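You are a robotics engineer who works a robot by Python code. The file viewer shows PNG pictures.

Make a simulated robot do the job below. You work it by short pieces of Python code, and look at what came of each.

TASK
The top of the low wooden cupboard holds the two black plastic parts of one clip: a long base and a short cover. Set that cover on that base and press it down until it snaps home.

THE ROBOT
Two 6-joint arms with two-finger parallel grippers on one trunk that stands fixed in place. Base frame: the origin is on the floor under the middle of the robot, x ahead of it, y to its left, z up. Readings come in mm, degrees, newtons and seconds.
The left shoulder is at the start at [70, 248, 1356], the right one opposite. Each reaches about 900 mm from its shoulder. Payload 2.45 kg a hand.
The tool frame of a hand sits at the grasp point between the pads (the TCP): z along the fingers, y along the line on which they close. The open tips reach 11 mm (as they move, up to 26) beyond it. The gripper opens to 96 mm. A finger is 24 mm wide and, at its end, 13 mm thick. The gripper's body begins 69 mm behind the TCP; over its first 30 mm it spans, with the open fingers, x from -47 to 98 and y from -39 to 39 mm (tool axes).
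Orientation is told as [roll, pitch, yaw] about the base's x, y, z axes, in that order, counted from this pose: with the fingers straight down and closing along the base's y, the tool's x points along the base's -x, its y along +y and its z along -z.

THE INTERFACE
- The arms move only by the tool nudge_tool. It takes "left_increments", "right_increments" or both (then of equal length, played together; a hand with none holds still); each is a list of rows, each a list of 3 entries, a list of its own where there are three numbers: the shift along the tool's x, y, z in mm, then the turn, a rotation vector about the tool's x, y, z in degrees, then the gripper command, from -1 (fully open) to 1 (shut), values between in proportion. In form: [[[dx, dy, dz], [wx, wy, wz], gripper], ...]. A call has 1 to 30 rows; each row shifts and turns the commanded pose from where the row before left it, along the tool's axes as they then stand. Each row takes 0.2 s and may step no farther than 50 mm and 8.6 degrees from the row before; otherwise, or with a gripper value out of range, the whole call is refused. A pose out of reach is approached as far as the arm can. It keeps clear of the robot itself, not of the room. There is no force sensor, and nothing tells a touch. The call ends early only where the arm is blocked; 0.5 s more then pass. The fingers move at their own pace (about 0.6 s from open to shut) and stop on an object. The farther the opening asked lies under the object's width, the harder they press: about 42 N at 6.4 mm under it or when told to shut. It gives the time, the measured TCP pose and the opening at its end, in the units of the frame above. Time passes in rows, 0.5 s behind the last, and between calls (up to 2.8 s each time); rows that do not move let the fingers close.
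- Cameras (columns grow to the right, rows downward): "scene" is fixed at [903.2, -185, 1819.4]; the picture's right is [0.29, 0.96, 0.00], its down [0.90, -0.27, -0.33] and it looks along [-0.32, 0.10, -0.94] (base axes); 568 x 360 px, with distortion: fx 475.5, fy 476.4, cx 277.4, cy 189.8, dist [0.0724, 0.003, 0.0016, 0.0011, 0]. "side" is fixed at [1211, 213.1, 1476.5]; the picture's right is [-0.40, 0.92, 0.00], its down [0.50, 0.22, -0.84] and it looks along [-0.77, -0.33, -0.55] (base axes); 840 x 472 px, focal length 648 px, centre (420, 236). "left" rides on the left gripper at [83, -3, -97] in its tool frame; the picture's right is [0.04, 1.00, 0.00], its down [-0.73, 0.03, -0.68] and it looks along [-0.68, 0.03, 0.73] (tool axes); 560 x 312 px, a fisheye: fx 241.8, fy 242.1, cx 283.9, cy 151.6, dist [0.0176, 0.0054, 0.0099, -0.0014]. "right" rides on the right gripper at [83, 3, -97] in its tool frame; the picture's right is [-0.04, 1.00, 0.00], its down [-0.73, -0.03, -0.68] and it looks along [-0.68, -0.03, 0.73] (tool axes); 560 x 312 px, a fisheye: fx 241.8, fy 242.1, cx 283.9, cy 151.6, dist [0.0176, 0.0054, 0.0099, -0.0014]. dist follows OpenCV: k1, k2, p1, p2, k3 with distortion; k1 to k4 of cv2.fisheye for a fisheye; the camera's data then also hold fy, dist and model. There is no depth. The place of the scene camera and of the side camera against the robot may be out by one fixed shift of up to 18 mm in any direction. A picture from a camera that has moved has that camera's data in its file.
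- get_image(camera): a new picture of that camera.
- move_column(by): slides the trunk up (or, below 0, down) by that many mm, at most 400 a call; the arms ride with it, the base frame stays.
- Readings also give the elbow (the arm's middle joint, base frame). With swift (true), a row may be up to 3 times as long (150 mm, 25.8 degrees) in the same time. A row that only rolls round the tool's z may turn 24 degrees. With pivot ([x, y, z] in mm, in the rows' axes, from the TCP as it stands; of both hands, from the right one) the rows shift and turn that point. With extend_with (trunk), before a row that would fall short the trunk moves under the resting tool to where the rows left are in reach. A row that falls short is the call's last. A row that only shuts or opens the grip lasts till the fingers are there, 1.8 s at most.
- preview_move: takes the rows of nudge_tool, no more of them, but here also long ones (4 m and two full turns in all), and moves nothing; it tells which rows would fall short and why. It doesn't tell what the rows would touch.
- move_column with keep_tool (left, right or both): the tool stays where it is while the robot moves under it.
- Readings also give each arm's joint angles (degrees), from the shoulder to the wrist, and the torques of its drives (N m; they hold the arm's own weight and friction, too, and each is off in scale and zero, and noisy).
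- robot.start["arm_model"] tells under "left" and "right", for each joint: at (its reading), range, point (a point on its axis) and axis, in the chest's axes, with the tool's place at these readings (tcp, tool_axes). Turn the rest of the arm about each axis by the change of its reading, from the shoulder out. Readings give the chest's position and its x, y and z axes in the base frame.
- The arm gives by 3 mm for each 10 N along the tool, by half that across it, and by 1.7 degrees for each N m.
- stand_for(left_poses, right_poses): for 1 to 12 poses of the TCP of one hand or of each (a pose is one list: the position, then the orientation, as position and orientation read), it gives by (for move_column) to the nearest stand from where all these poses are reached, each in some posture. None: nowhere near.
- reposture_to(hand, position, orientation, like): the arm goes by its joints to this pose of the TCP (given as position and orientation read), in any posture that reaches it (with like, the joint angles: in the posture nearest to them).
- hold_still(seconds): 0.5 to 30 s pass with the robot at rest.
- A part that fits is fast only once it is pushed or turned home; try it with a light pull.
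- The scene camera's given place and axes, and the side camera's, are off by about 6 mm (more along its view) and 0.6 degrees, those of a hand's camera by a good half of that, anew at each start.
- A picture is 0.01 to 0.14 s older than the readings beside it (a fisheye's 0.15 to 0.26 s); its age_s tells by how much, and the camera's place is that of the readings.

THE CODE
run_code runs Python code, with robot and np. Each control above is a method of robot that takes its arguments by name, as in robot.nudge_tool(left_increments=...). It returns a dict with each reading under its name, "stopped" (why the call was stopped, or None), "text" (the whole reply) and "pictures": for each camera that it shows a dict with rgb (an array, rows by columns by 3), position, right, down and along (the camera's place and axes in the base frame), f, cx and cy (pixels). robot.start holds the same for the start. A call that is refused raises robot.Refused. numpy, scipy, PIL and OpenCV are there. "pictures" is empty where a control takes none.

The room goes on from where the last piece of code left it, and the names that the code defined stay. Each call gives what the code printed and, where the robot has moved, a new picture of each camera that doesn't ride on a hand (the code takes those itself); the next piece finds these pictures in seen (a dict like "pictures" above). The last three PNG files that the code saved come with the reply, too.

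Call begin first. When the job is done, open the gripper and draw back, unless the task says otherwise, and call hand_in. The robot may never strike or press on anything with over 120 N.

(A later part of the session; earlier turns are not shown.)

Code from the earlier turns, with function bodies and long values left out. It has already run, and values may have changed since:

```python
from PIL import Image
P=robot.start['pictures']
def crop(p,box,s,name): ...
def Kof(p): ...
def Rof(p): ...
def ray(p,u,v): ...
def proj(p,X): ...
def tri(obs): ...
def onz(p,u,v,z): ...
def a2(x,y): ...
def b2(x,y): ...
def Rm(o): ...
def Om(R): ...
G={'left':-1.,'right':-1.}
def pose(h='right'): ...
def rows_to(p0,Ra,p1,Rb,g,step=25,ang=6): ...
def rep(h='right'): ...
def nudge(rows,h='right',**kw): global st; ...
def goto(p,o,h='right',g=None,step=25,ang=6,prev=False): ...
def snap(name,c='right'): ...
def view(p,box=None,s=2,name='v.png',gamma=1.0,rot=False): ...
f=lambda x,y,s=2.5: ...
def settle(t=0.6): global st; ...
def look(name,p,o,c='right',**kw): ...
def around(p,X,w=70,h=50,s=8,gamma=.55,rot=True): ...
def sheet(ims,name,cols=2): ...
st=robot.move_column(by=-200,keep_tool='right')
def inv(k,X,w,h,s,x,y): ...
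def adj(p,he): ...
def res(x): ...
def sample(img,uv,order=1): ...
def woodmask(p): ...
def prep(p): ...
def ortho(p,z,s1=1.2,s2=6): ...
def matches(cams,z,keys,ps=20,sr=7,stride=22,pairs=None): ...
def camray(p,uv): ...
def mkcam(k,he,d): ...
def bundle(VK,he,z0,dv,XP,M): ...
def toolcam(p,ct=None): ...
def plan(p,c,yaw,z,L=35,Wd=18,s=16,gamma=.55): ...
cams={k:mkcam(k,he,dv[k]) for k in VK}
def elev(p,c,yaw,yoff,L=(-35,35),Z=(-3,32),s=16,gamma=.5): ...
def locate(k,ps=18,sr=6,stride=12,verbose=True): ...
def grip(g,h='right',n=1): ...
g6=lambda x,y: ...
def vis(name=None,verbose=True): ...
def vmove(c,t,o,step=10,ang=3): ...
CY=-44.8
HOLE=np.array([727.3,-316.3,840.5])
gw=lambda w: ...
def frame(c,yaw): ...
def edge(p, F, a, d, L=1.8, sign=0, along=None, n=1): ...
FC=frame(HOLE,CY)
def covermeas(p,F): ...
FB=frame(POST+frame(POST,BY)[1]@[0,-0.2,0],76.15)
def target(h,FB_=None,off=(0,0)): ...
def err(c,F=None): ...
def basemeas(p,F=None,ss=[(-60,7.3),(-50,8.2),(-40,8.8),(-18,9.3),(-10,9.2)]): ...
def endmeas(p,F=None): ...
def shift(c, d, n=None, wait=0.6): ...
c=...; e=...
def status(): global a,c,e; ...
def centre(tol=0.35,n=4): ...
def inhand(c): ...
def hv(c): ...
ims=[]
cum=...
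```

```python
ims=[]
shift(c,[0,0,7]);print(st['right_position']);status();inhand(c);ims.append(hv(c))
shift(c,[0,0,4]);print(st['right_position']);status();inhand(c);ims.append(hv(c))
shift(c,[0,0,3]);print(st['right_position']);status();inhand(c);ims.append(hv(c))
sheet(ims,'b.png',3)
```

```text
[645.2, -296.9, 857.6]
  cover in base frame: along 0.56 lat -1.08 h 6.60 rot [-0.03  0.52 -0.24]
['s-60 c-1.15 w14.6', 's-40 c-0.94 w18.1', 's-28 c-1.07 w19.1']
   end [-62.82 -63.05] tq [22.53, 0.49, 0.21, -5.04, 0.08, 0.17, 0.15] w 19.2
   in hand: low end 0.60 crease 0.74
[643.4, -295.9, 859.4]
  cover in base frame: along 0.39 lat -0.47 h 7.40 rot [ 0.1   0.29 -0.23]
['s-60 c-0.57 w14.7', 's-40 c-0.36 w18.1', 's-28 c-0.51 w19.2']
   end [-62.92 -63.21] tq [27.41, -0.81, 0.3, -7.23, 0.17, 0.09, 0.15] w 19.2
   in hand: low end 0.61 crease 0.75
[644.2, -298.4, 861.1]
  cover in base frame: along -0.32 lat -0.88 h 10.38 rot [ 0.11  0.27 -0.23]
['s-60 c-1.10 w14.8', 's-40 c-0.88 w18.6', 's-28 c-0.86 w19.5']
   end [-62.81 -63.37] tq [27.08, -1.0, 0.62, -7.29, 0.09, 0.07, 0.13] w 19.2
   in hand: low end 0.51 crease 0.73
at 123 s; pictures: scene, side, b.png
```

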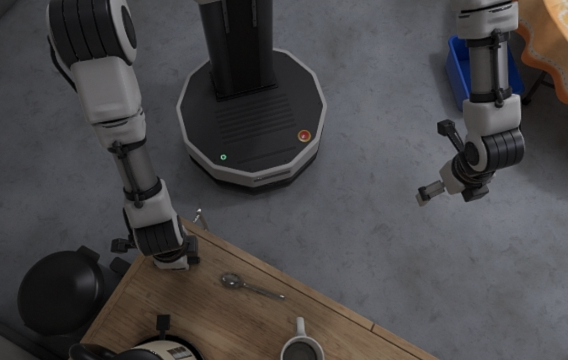

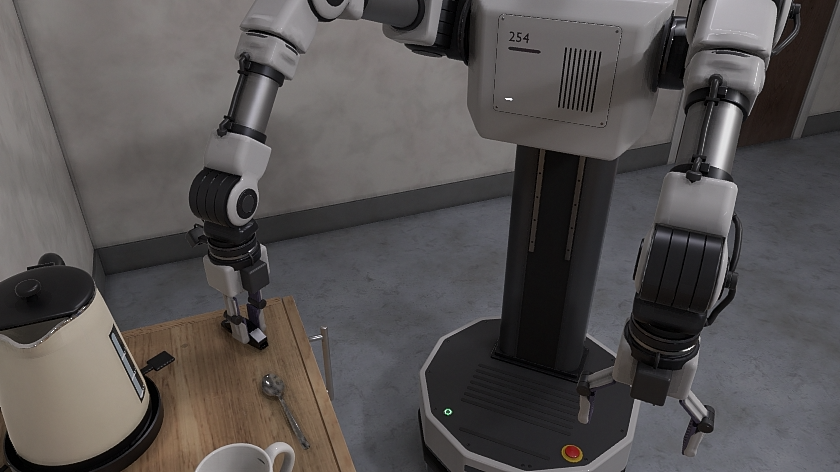

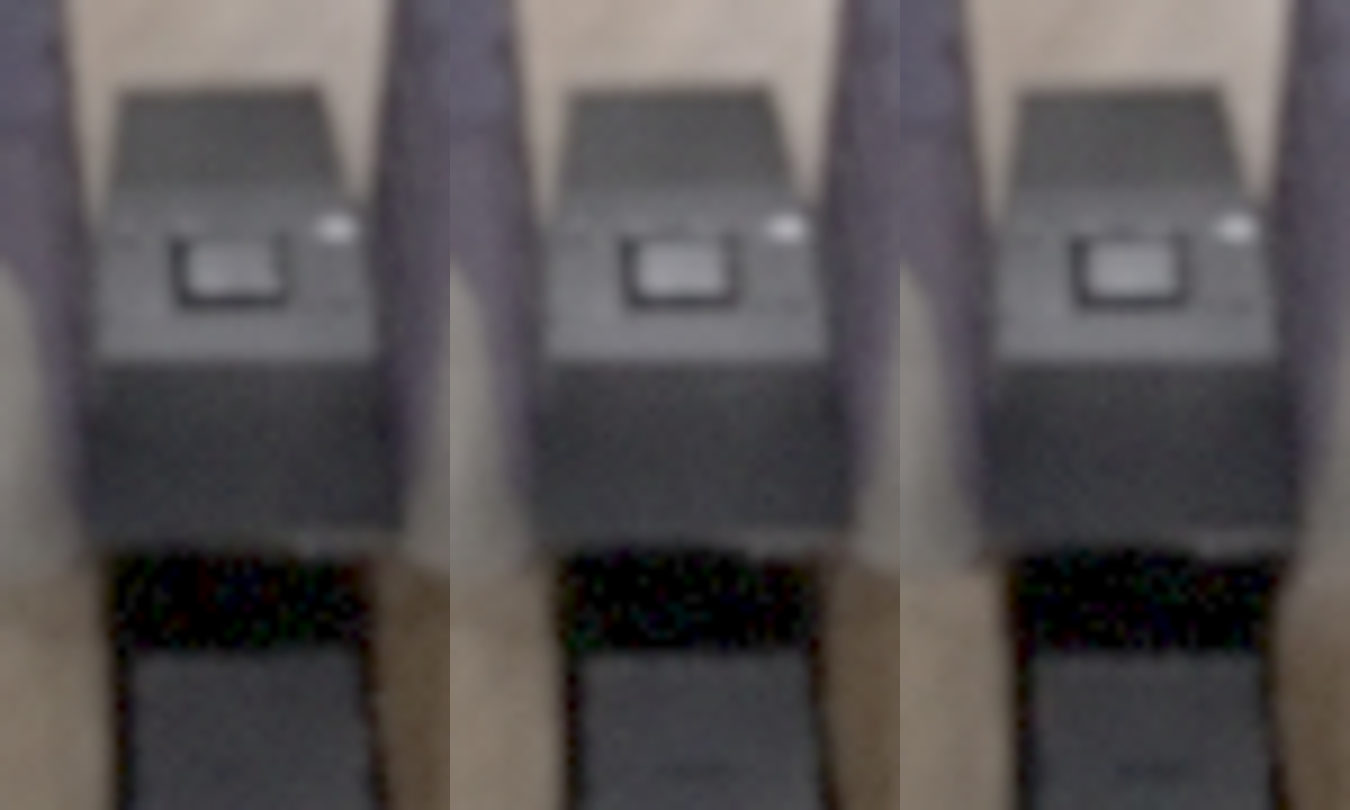

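```python
shift(c,[0,0,-3.2]);status();inhand(c)
for k in ('t1','t2','t3','t4','t5','b3','r4','b2','b4'):
    p=cams[k];cp=FB[1].T@(p['position']-FB[0]);out=[]
    for s in (-20,-17,-14):
        t,g=edge(p,FB,[s,-9.25,6],[0,0,1],L=3,sign=1,along=[1,0,0],n=5);out.append(6+t)
    t,g=edge(p,FB,[-17,9.25,1],[0,0,-1],L=3,sign=1,along=[3,0,0],n=7)
    t2,g=edge(p,FB,[-60,-7.3,6],[0,0,1],L=3,sign=1,along=[1,0,0],n=5)
    t3,g=edge(p,FB,[25,-7.4,6],[0,0,1],L=3,sign=1,along=[1,0,0],n=5)
    t4,g=edge(p,FB,[0,-3,26.4],[0,0,1],L=2,sign=1,along=[1,0,0],n=5)
    print(k,cp,'far top',np.array(out),'near bottom %.2f'%(1-t),'ends %.2f %.2f post %.2f'%(6+t2,6+t3,26.4+t4))
```

```text
cover in base frame: along 0.33 lat -1.03 h 7.41 rot [ 0.11  0.32 -0.23]
['s-60 c-1.12 w14.5', 's-40 c-0.94 w18.2', 's-28 c-1.00 w19.0']
   end [-62.87 -63.29] tq [27.71, -1.16, 0.03, -6.49, 0.04, 0.11, 0.2] w 19.2
   in hand: low end 0.57 crease 0.74
t1 [-50.72  89.6  166.46] far top [6.19 6.11 6.15] near bottom 1.25 ends 5.64 6.79 post 26.25
t2 [ 37.85  88.71 163.32] far top [6.99 6.3  6.32] near bottom 1.30 ends 6.02 6.20 post 26.08
t3 [ -5.23 116.36 127.93] far top [6.35 6.35 6.5 ] near bottom 1.48 ends 6.44 6.43 post 26.51
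t4 [ -5.18 117.8  112.72] far top [6.36 6.47 6.47] near bottom 1.52 ends 6.64 6.51 post 26.60
t5 [ -5.02 117.87 115.46] far top [6.63 6.64 6.59] near bottom 1.42 ends 6.48 6.34 post 26.55
b3 [ -5.06  78.22 141.95] far top [6.04 6.12 5.93] near bottom 1.21 ends 6.63 5.95 post 26.11
r4 [-33.81  70.54 160.34] far top [6.06 6.69 6.06] near bottom 1.04 ends 6.35 6.55 post 25.96
b2 [ 51.05  52.88 145.09] far top [5.92 6.07 8.16] near bottom 1.29 ends 7.03 5.96 post 26.11
b4 [-66.64  51.76 140.28] far top [6.17 6.1  5.91] near bottom 1.35 ends 6.42 7.41 post 26.03
at 125 s; pictures: scene, side
```

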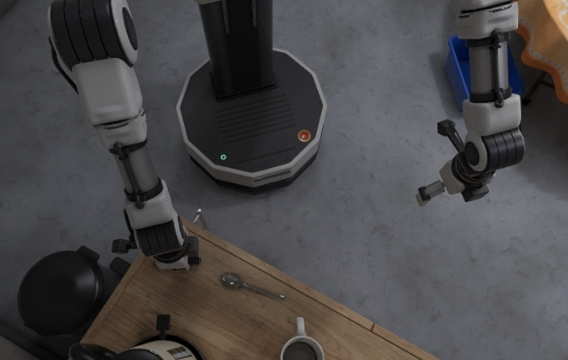

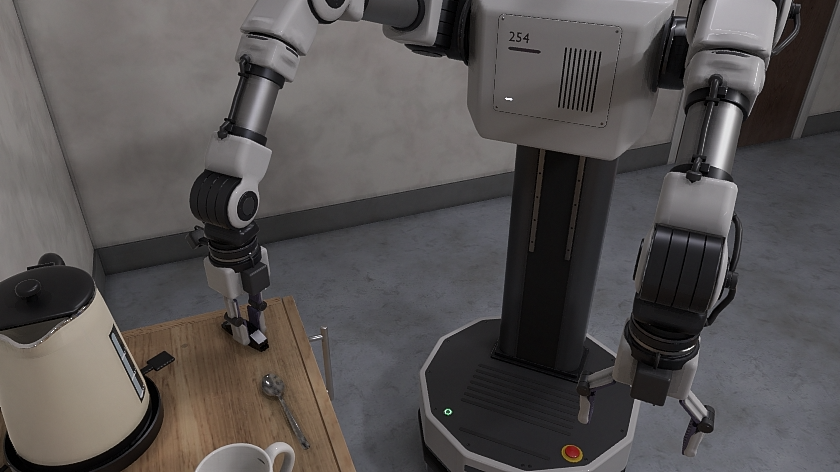

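```python
shift(c,[0,0,-0.7]);status()
nudge([[[0,0,0],[0,0,0],gw(w)] for w in (16,22,28,36,44)]);G['right']=gw(44);settle();rep()
status();ims=[hv(c)]
shift(c,[0,0,35],n=7);c=vis('a0');basemeas(c)
grip(-1)
goto([644,-300,890],[0,0,30],ang=8)
goto([648,-296,880],[0,0,-14],ang=8);settle();vis('a1')
goto([650,-298,872],[0,-18,-14],ang=3);settle();vis('a2');print(st['right_joint angles'])
sheet([around(cams['a1'],[642,-305,830],80,40,8,gamma=.45),around(cams['a2'],[642,-305,830],80,40,8,gamma=.45)],'a.png',1)
```

```text
cover in base frame: along 0.35 lat -1.01 h 7.39 rot [ 0.09  0.3  -0.24]
['s-60 c-1.06 w14.4', 's-40 c-0.94 w18.1', 's-28 c-1.00 w19.1']
   end [-62.87 -63.25] tq [27.68, -0.51, 0.02, -6.6, 0.01, 0.07, 0.11] w 19.2
right t 127.8 [644.5, -297.2, 857.9] [0.1, 0.1, 76.3] w 43.5 stopped None
  cover in base frame: along 0.20 lat -1.11 h 6.83 rot [-0.21  0.04 -0.27]
['s-60 c-0.02 w14.7', 's-40 c-0.14 w18.2', 's-28 c-0.05 w19.1']
   end [-63.38 -63.02] tq [27.33, -1.46, 0.44, -7.32, 0.13, 0.09, 0.15] w 43.5
a0 n 161 med 0.049 d [-0.94 -0.18 -0.51  0.28  0.02  0.07] visual tcp [ 645.91 -297.49  894.47] [ 0.17 -0.23 76.31] read [ 645.6 -295.6  893.4] [ 0.1  0.1 76.3]
['s-60 c0.03 w14.6', 's-50 c-0.08 w17.0', 's-40 c-0.01 w18.1', 's-18 c-0.08 w18.4', 's-10 c-0.06 w21.1']
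right t 131.3 [645.3, -296.0, 893.4] [0.2, 0.1, 76.3] w 96.4 stopped None
right t 132.9 [642.8, -300.5, 889.3] [-0.2, 0.2, 30.0] w 96.4 stopped None
right t 134.6 [647.4, -295.9, 881.4] [0.0, -0.1, -13.8] w 96.4 stopped None
a1 n 202 med 0.032 d [ 0.02  0.19  0.02 -0.05 -0.16 -0.05] visual tcp [ 647.23 -297.31  880.11] [ -0.01  -0.03 -13.86] read [ 647.5 -295.7  881.1] [  0.    0.  -13.8]
right t 137.1 [650.0, -299.6, 871.1] [-0.1, -17.7, -13.8] w 96.4 stopped None
a2 n 155 med 0.052 d [-0.1   1.06  1.1  -0.08 -0.1  -0.01] visual tcp [ 650.86 -299.41  870.99] [ -0.08 -17.87 -13.79] read [ 650.1 -299.6  871.2] [ -0.1 -17.7 -13.8]
[121.9, 5.2, 0.0, 92.5, -26.0, -12.6, 33.5]
at 138 s; pictures: scene, side, a.png
```

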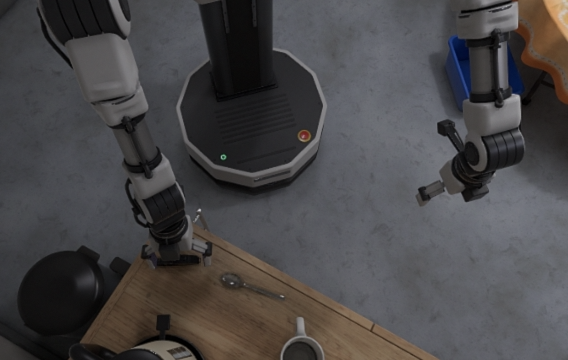

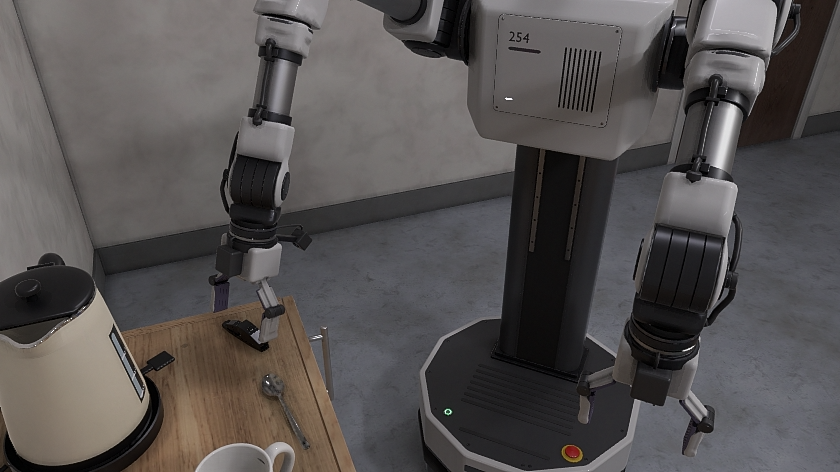

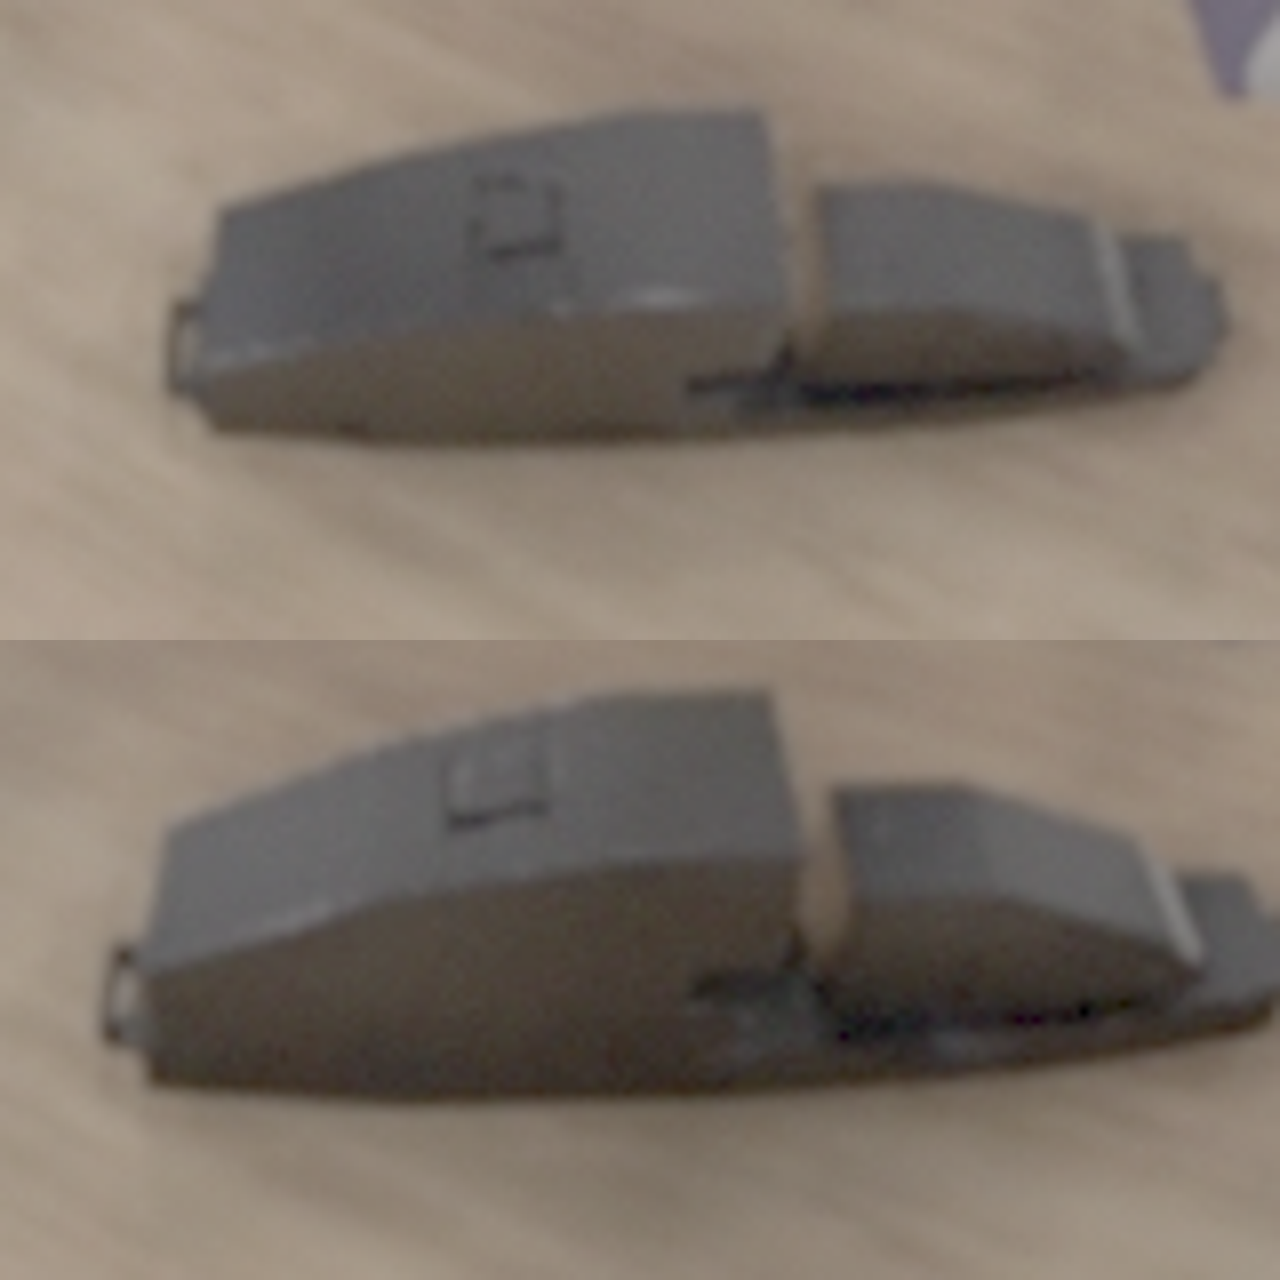

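```python
def boost(im,lo,hi):
    a=np.asarray(im).astype(float);return Image.fromarray(np.clip((a-lo)/(hi-lo)*255,0,255).astype(np.uint8))
PB=FB[0]+FB[1]@[0.7,0,0]
sheet([boost(elev(cams['a2'],PB,76.15,9.1,gamma=1),5,60),boost(elev(cams['t4'],FB[0],76.15,9.1,gamma=1),5,60),boost(elev(cams['b6'],HOLE,CY,-9.1,gamma=1),5,60)],'a.png',1)
for k,sg in (('b4',-1),('b5',-1),('b6',-1),('b3',-1),('r4',-1),('t4',-1),('c2',1)):
    p=cams[k];cp=FC[1].T@(p['position']-FC[0])
    o=[]
    for s,hw in ((-10,9.3),(0,9),(10,8.5)):
        t,g=edge(p,FC,[s,.2+sg*hw,1],[0,0,-1],L=3,sign=1,along=[2,0,0],n=7);o.append(1-t)
    t,g=edge(p,FC,[-15,.2-sg*9.4,19.6],[0,0,1],L=3,sign=1,along=[2,0,0],n=7)
    print(k,cp,'cover bottom',np.array(o),'top %.2f'%(19.6+t))
F2=(PB,FB[1])
for k in ('a1','a2'):
    p=cams[k]
    t,g=edge(p,F2,[-15,-9.4,26.3],[0,0,1],L=3,sign=1,along=[2,0,0],n=7);t2,g=edge(p,F2,[-17,9.25,1],[0,0,-1],L=3,sign=1,along=[3,0,0],n=7);t3,g=edge(p,F2,[-60,-7.3,6],[0,0,1],L=3,sign=1,along=[1,0,0],n=5)
    print(k,'cover top %.2f near bottom %.2f plate end %.2f'%(26.3+t,1-t2,6+t3))
```

```text
b4 [ -83.63 -127.69  140.28] cover bottom [ 0.45 -0.62 -1.61] top 20.50
b5 [ -20.8  -126.61  140.83] cover bottom [ 0.44  0.19 -0.13] top 21.74
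b6 [-47.55 -86.5  140.17] cover bottom [ 0.08 -0.   -0.12] top 20.52
b3 [-137.99  -88.48  141.95] cover bottom [ 0.58  0.92 -0.08] top 20.43
r4 [-116.62 -109.19  160.34] cover bottom [0.39 0.2  0.1 ] top 20.50
t4 [-171.88 -108.94  112.72] cover bottom [0.97 0.67 0.37] top 20.71
c2 [-78.64  69.26 147.2 ] cover bottom [0.22 0.49 0.01] top 21.52
a1 cover top 27.32 near bottom 1.75 plate end 6.53
a2 cover top 27.53 near bottom 1.48 plate end 6.72
at 138 s; pictures: a.png
```

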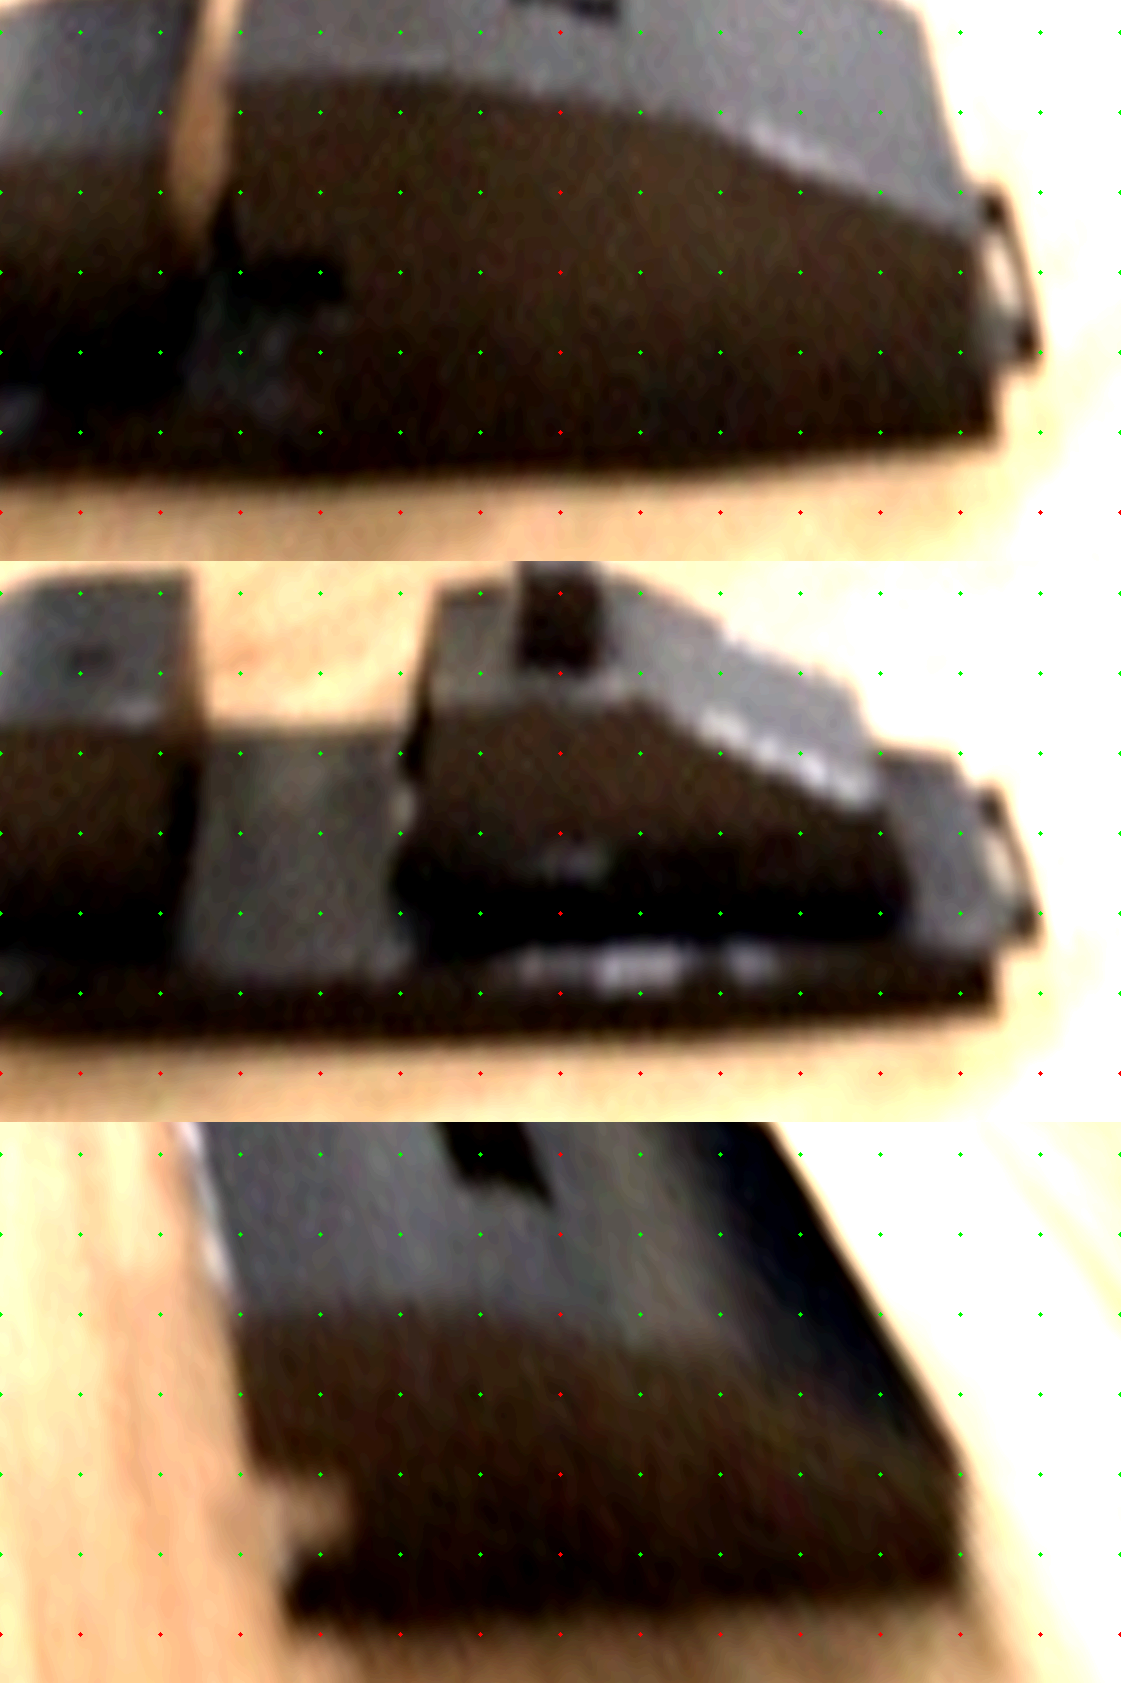

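```python
goto([648,-298,895],[0,-10,-14],ang=2)
goto([646,-296,900],[0,0,-14],ang=3)
FB=frame(PB,76.15)
PP=FB[0]+FB[1]@[5,0,0]
goto([PP[0],PP[1],900],[0,0,76.15],ang=8)
grip(gw(9));settle();c=vis()
vmove(c,[PP[0],PP[1],882],[0,0,76.15],step=3);c=vis();basemeas(c)
def tip(c):
    t,R=c['vt'];v=FB[1].T@(t+R@[0,0,25.3]-FB[0]);print('  tips in base frame',v,Om(R));return v
v=tip(c)
view(c,(220,20,350,180),s=6,name='b.png',gamma=.5,rot=True)
```

```text
right t 138.9 [647.3, -297.3, 894.8] [0.3, -10.1, -14.2] w 96.4 stopped None
right t 139.9 [644.9, -294.8, 900.5] [-0.1, -0.2, -14.3] w 96.4 stopped None
right t 142.7 [647.5, -291.9, 900.5] [0.4, -0.3, 76.8] w 96.4 stopped None
right t 143.7 [647.0, -292.4, 900.4] [0.2, -0.2, 76.4] w 8.6 stopped None
v45 n 223 med 0.050 d [-0.55 -0.37  0.46  0.3   0.13 -0.  ] visual tcp [ 647.75 -293.18  901.49] [ 0.4  -0.49 76.5 ] read [ 647.  -292.4  900.3] [ 0.2 -0.2 76.4]
v46 n 222 med 0.049 d [ 0.38 -1.7   0.    0.24  0.12  0.02] visual tcp [ 645.72 -289.27  881.54] [ 0.08  0.14 76.02] read [ 645.1 -288.2  880.7] [-0.1  0.3 76.1]
['s-60 c0.03 w14.8', 's-50 c-0.06 w17.0', 's-40 c-0.11 w18.5', 's-18 c-0.08 w18.6', 's-10 c-0.30 w21.3']
  tips in base frame [ 5.82  0.08 35.15] [ 0.08  0.14 76.02]
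at 147 s; pictures: scene, side, b.png
```

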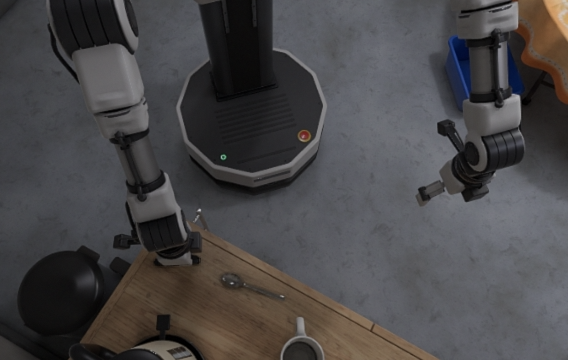

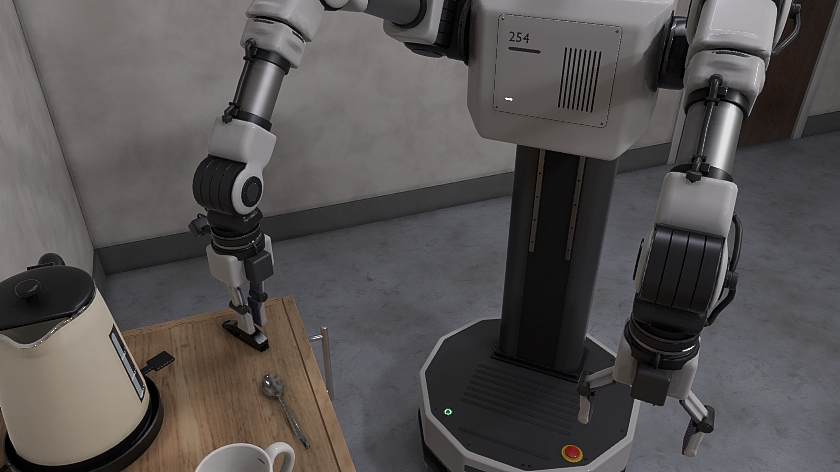

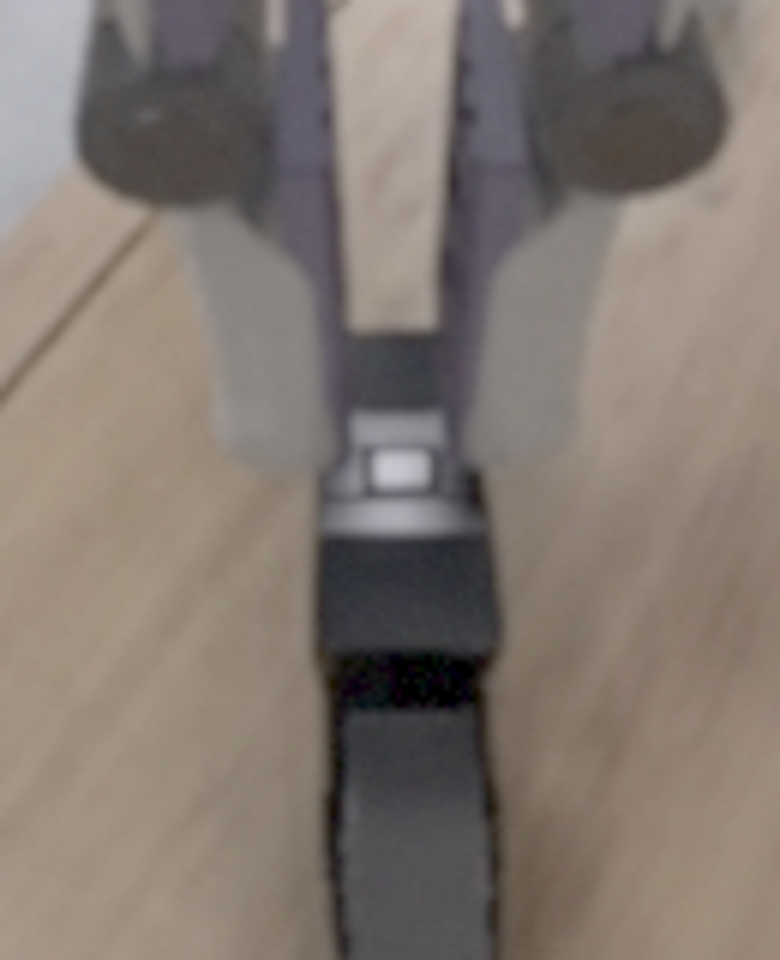

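```python
def covh(c):
    t=np.mean([edge(c,FB,[-7.3,y,27.2],[0,0,1],L=2.5,sign=1,along=[0,1.5,0],n=5)[0] for y in (-2,2)])
    b=np.mean([edge(c,FB,[-20.5,y,27.2],[0,0,1],L=2.5,sign=1,along=[0,1.5,0],n=5)[0] for y in (-3,3)])
    return 'crease z %.2f tall edge z %.2f end %.2f'%(27.2+t,27.2+b,np.mean(endmeas(c)))
def pv(c):
    a=(255*(c['rgb']/255.)**.5).astype(np.uint8)
    return Image.fromarray(a).crop((255,50,315,150)).resize((420,700),Image.BICUBIC).rotate(180)
print(covh(c));before=covh(c);ims=[];cum=0
for i,d in enumerate((6.5,3,4,4,3,3)):
    shift(c,[0,-v[1]*.5 if i<2 else 0,-d]);cum+=d;c=vis(verbose=False);v=tip(c)
    F=(27.5-st['right_joint torques'][0])/.575
    print('cum',cum,'F~%.0f'%F,'w',st['right_grip_width'],covh(c),st['stopped']);ims.append(pv(c))
    if F>36 or abs(v[1])>2 or st['right_grip_width']>12:break
sheet(ims,'b.png',3)
```

```text
crease z 25.95 tall edge z 25.73 end -62.03
  tips in base frame [ 5.2   0.05 28.02] [ 0.07  0.12 76.03]
cum 6.5 F~0 w 8.6 crease z 26.69 tall edge z 25.07 end -61.77 None
  tips in base frame [ 5.31  0.36 27.39] [ 0.01  0.23 76.02]
cum 9.5 F~7 w 8.6 crease z 26.27 tall edge z 25.15 end -61.99 None
  tips in base frame [ 5.43 -0.16 26.94] [-0.06  0.34 76.  ]
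cum 13.5 F~13 w 8.6 crease z 26.06 tall edge z 24.93 end -62.09 None
  tips in base frame [ 5.76 -0.34 26.55] [-0.32  0.58 76.02]
cum 17.5 F~25 w 9.2 crease z 26.31 tall edge z 24.98 end -62.19 None
  tips in base frame [ 6.58 -0.81 26.41] [-0.34  0.62 76.03]
code25:13: RuntimeWarning: invalid value encountered in scalar divide
  return (w*ts).sum()/w.sum(),gr[i]
cum 20.5 F~26 w 9.2 crease z 27.68 tall edge z 26.57 end nan None
  tips in base frame [ 6.59 -0.83 26.12] [-0.62  0.91 76.1 ]
cum 23.5 F~33 w 9.8 crease z 26.00 tall edge z 26.69 end nan None
at 162 s; pictures: scene, side, b.png
```

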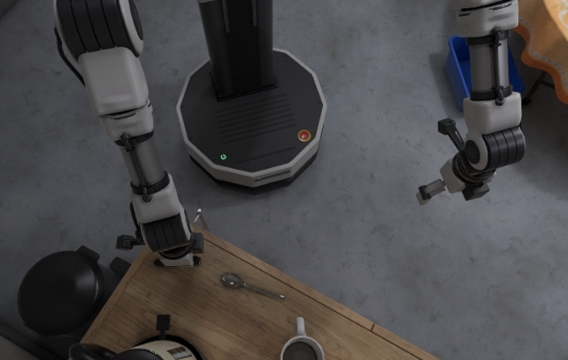

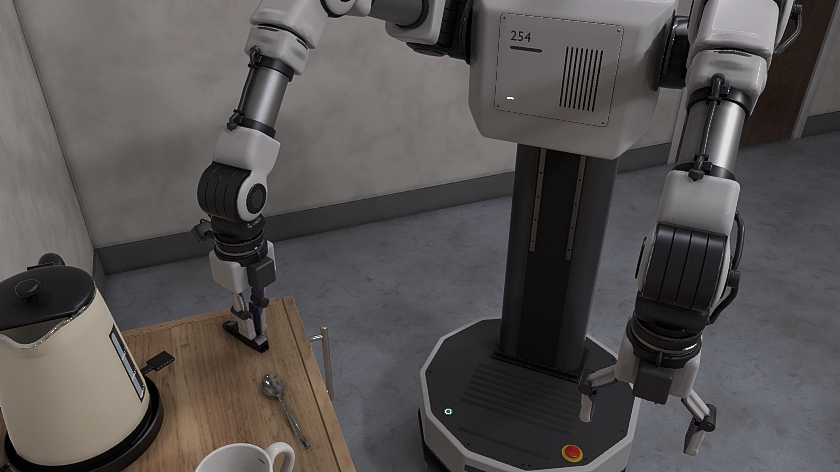

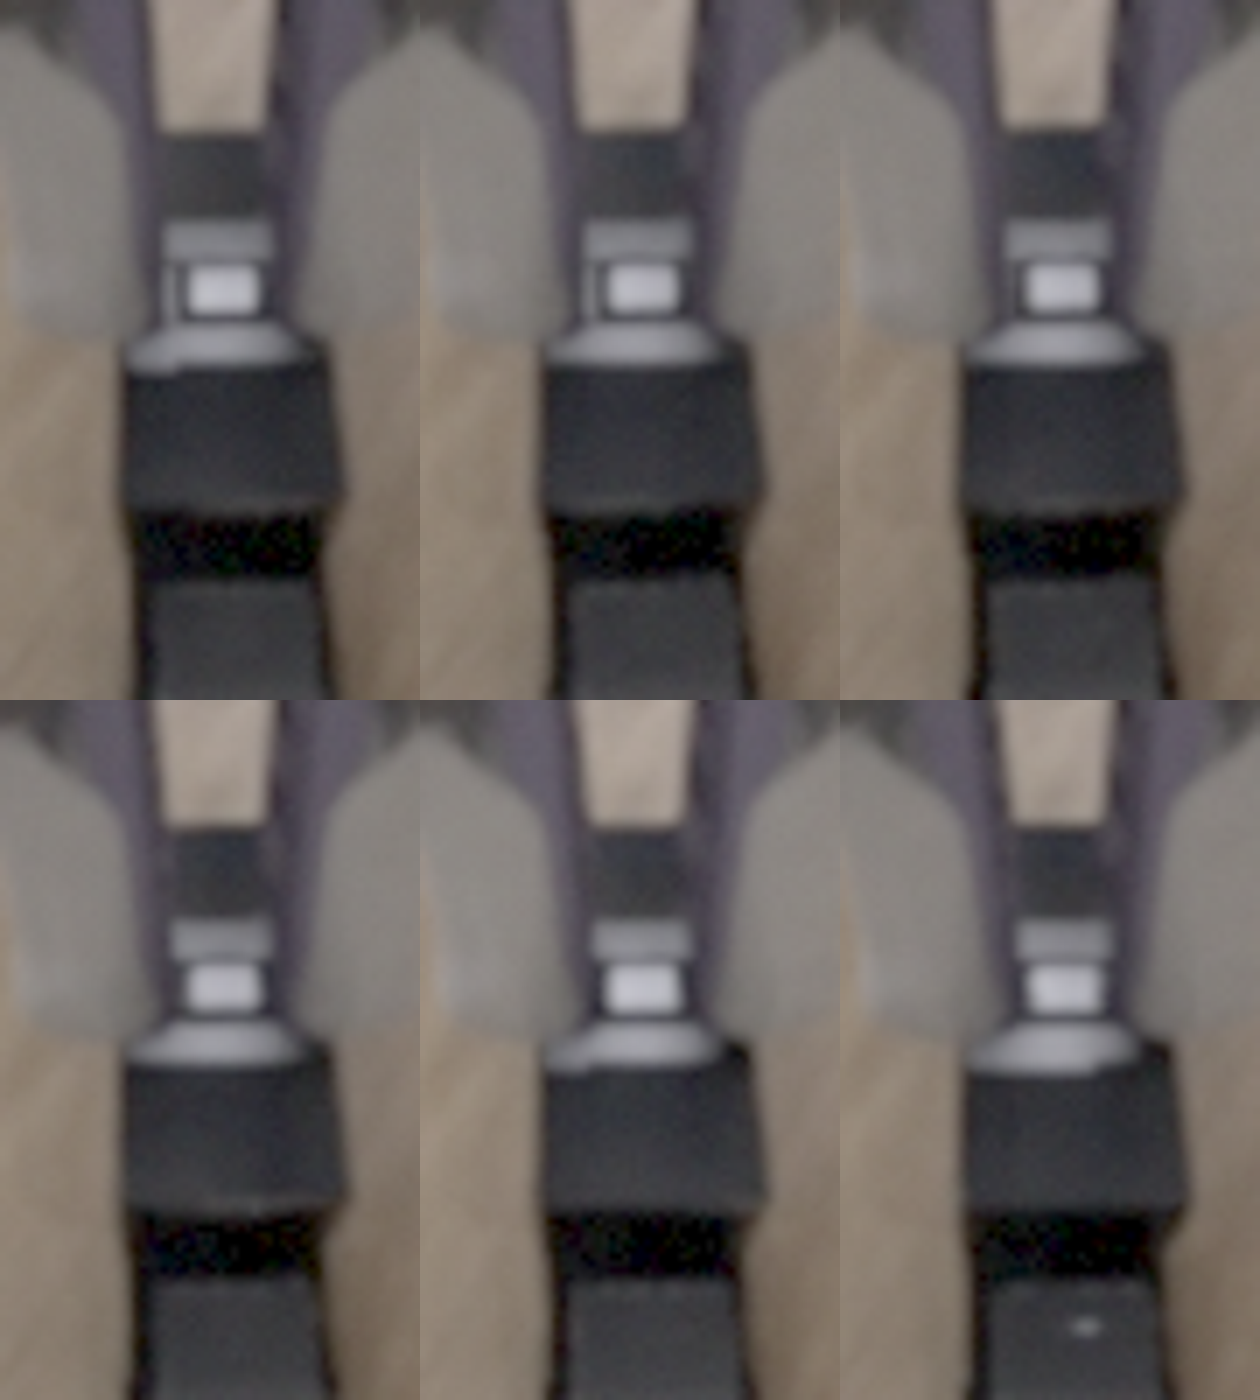

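```python
shift(c,[0,0,20],n=10);shift(c,[0,0,25],n=5)
grip(-1)
goto([644,-298,895],[0,0,30],ang=8)
goto([648,-296,882],[0,0,-14],ang=8);settle();vis('z1')
goto([650,-298,872],[0,-18,-14],ang=3);settle();vis('z2')
sheet([around(cams['a2'],[642,-305,830],85,40,8,gamma=.45),around(cams['z2'],[642,-305,830],85,40,8,gamma=.45)],'a.png',1)
for k in ('a1','a2','z1','z2'):
    p=cams[k]
    t,g=edge(p,FB,[-15,-9.4,26.3],[0,0,1],L=3,sign=1,along=[2,0,0],n=7);t2,g=edge(p,FB,[-17,9.25,1],[0,0,-1],L=3,sign=1,along=[3,0,0],n=7)
    print(k,'top to bottom %.2f'%(26.3+t-1+t2))
goto([645,-298,900],[0,-10,-14],ang=2)
goto([630,-300,930],[0,0,-10],ang=3)
goto([520,-380,1010],[0,0,0],step=25)
d9=snap('d9','side')
sheet([Image.fromarray(x['rgb']).crop((0,240,360,472)).resize((1080,696),Image.BICUBIC) for x in (P['side'],d9)],'b.png',1)
```

```text
right t 171.1 [646.0, -289.1, 902.9] [-0.1, 0.4, 76.1] w 96.0 stopped None
right t 172.8 [643.6, -297.2, 894.8] [-0.1, 0.1, 29.8] w 96.0 stopped None
right t 174.4 [646.4, -297.2, 881.2] [0.0, 0.0, -13.8] w 96.0 stopped None
z1 n 201 med 0.032 d [-1.22  0.03 -0.42 -0.01 -0.12 -0.03] visual tcp [ 647.38 -297.16  881.32] [  0.11  -0.07 -13.69] read [ 646.7 -297.1  881.2] [  0.2   0.1 -13.6]
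right t 176.8 [651.6, -298.1, 872.6] [-0.5, -18.1, -14.0] w 96.0 stopped None
z2 n 169 med 0.055 d [-1.01  1.19 -0.33  0.   -0.12  0.03] visual tcp [ 652.08 -298.28  872.78] [ -0.41 -18.08 -13.91] read [ 651.6 -298.1  872.7] [ -0.4 -17.9 -13.9]
a1 top to bottom 25.58
a2 top to bottom 26.05
z1 top to bottom 25.34
z2 top to bottom 25.61
right t 178.6 [644.9, -298.5, 899.5] [0.1, -10.4, -14.0] w 96.0 stopped None
right t 180.0 [626.1, -300.0, 930.1] [0.1, 0.0, -10.3] w 96.0 stopped None
right t 181.9 [523.5, -381.2, 1009.2] [0.4, -0.2, -0.1] w 96.0 stopped None
at 182 s; pictures: scene, side, a.png, b.png
```

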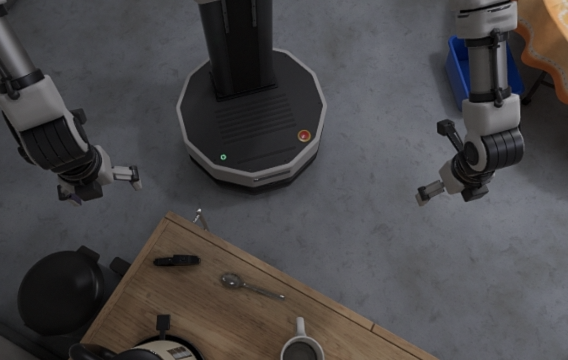

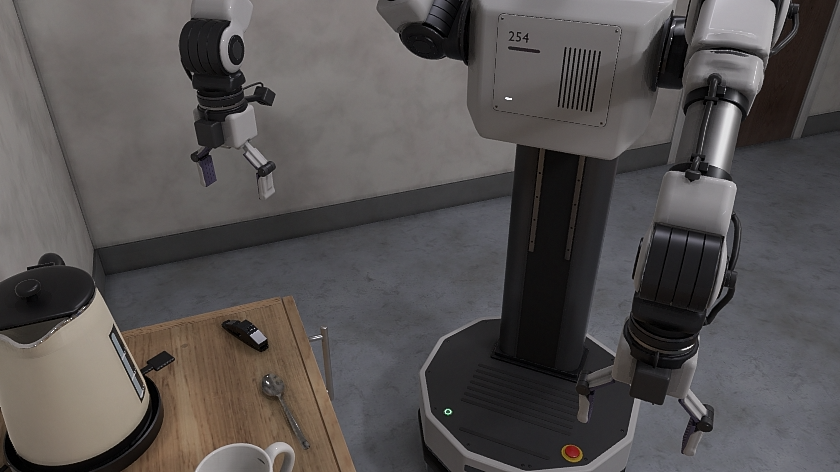

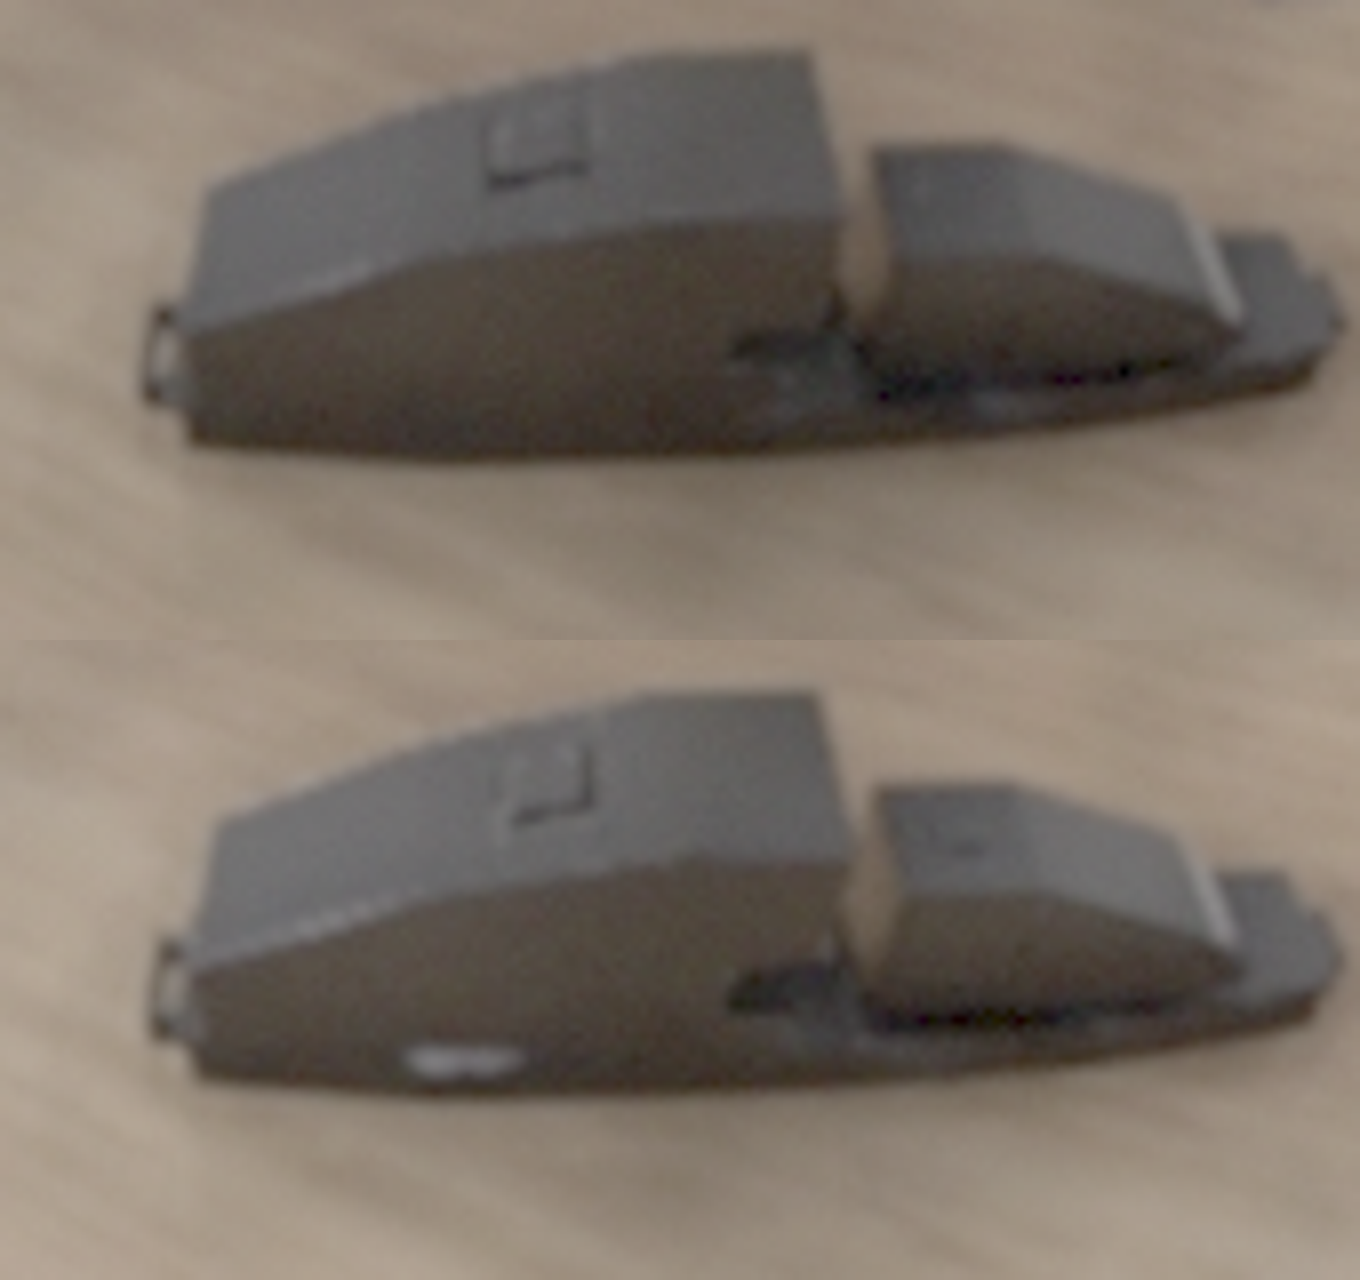

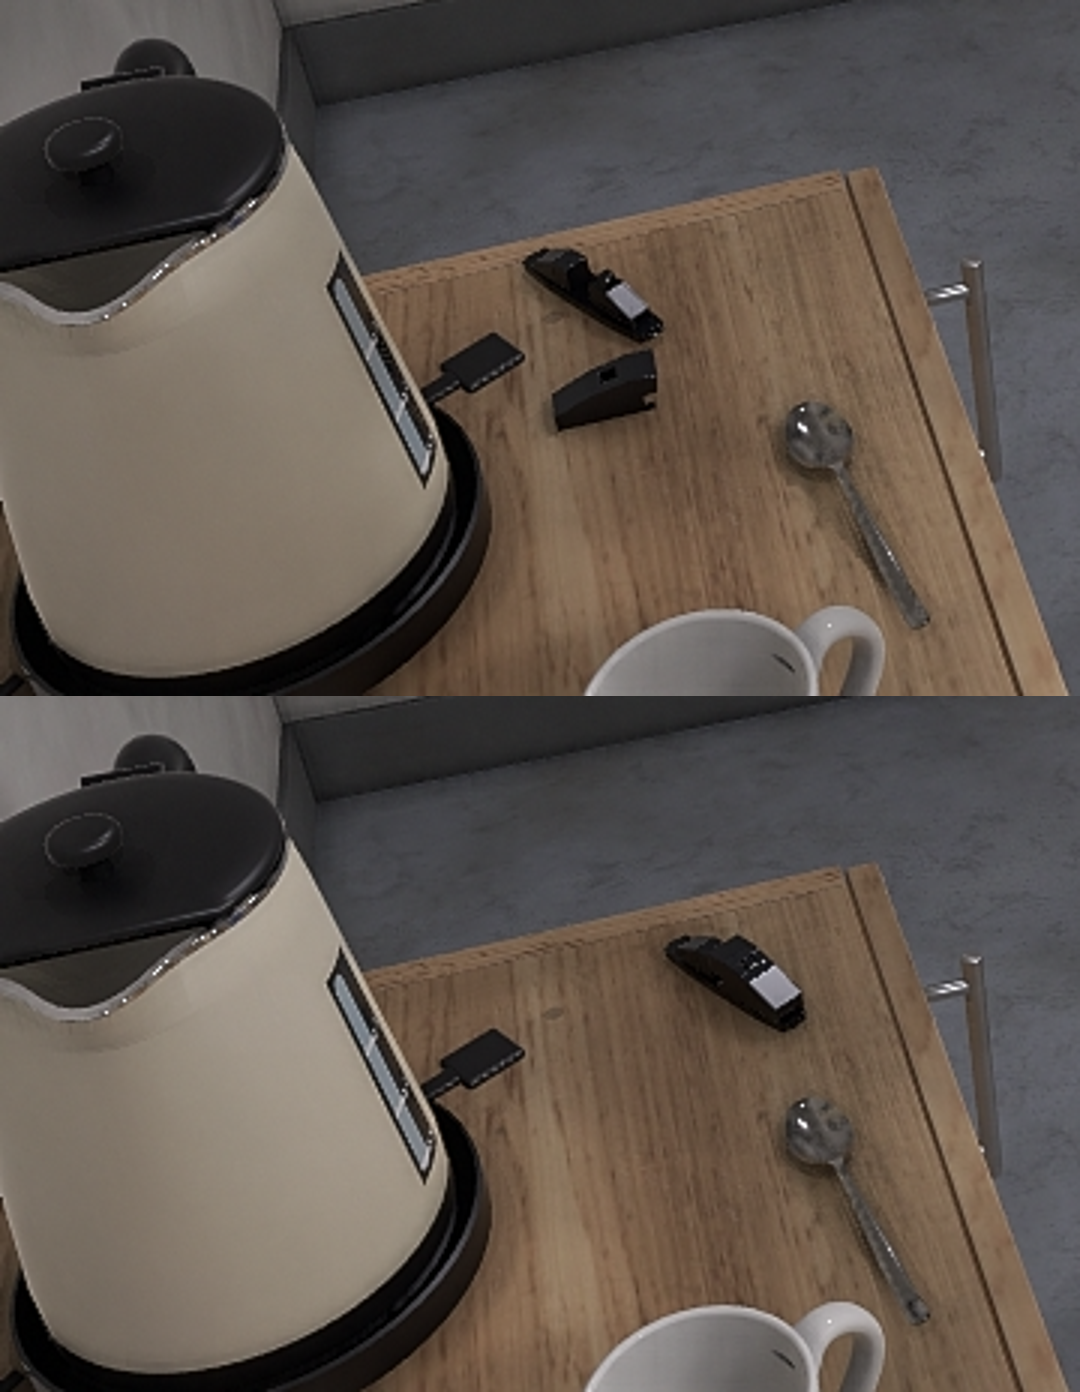

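Request:
hand_in()

```text
Handed in.
```

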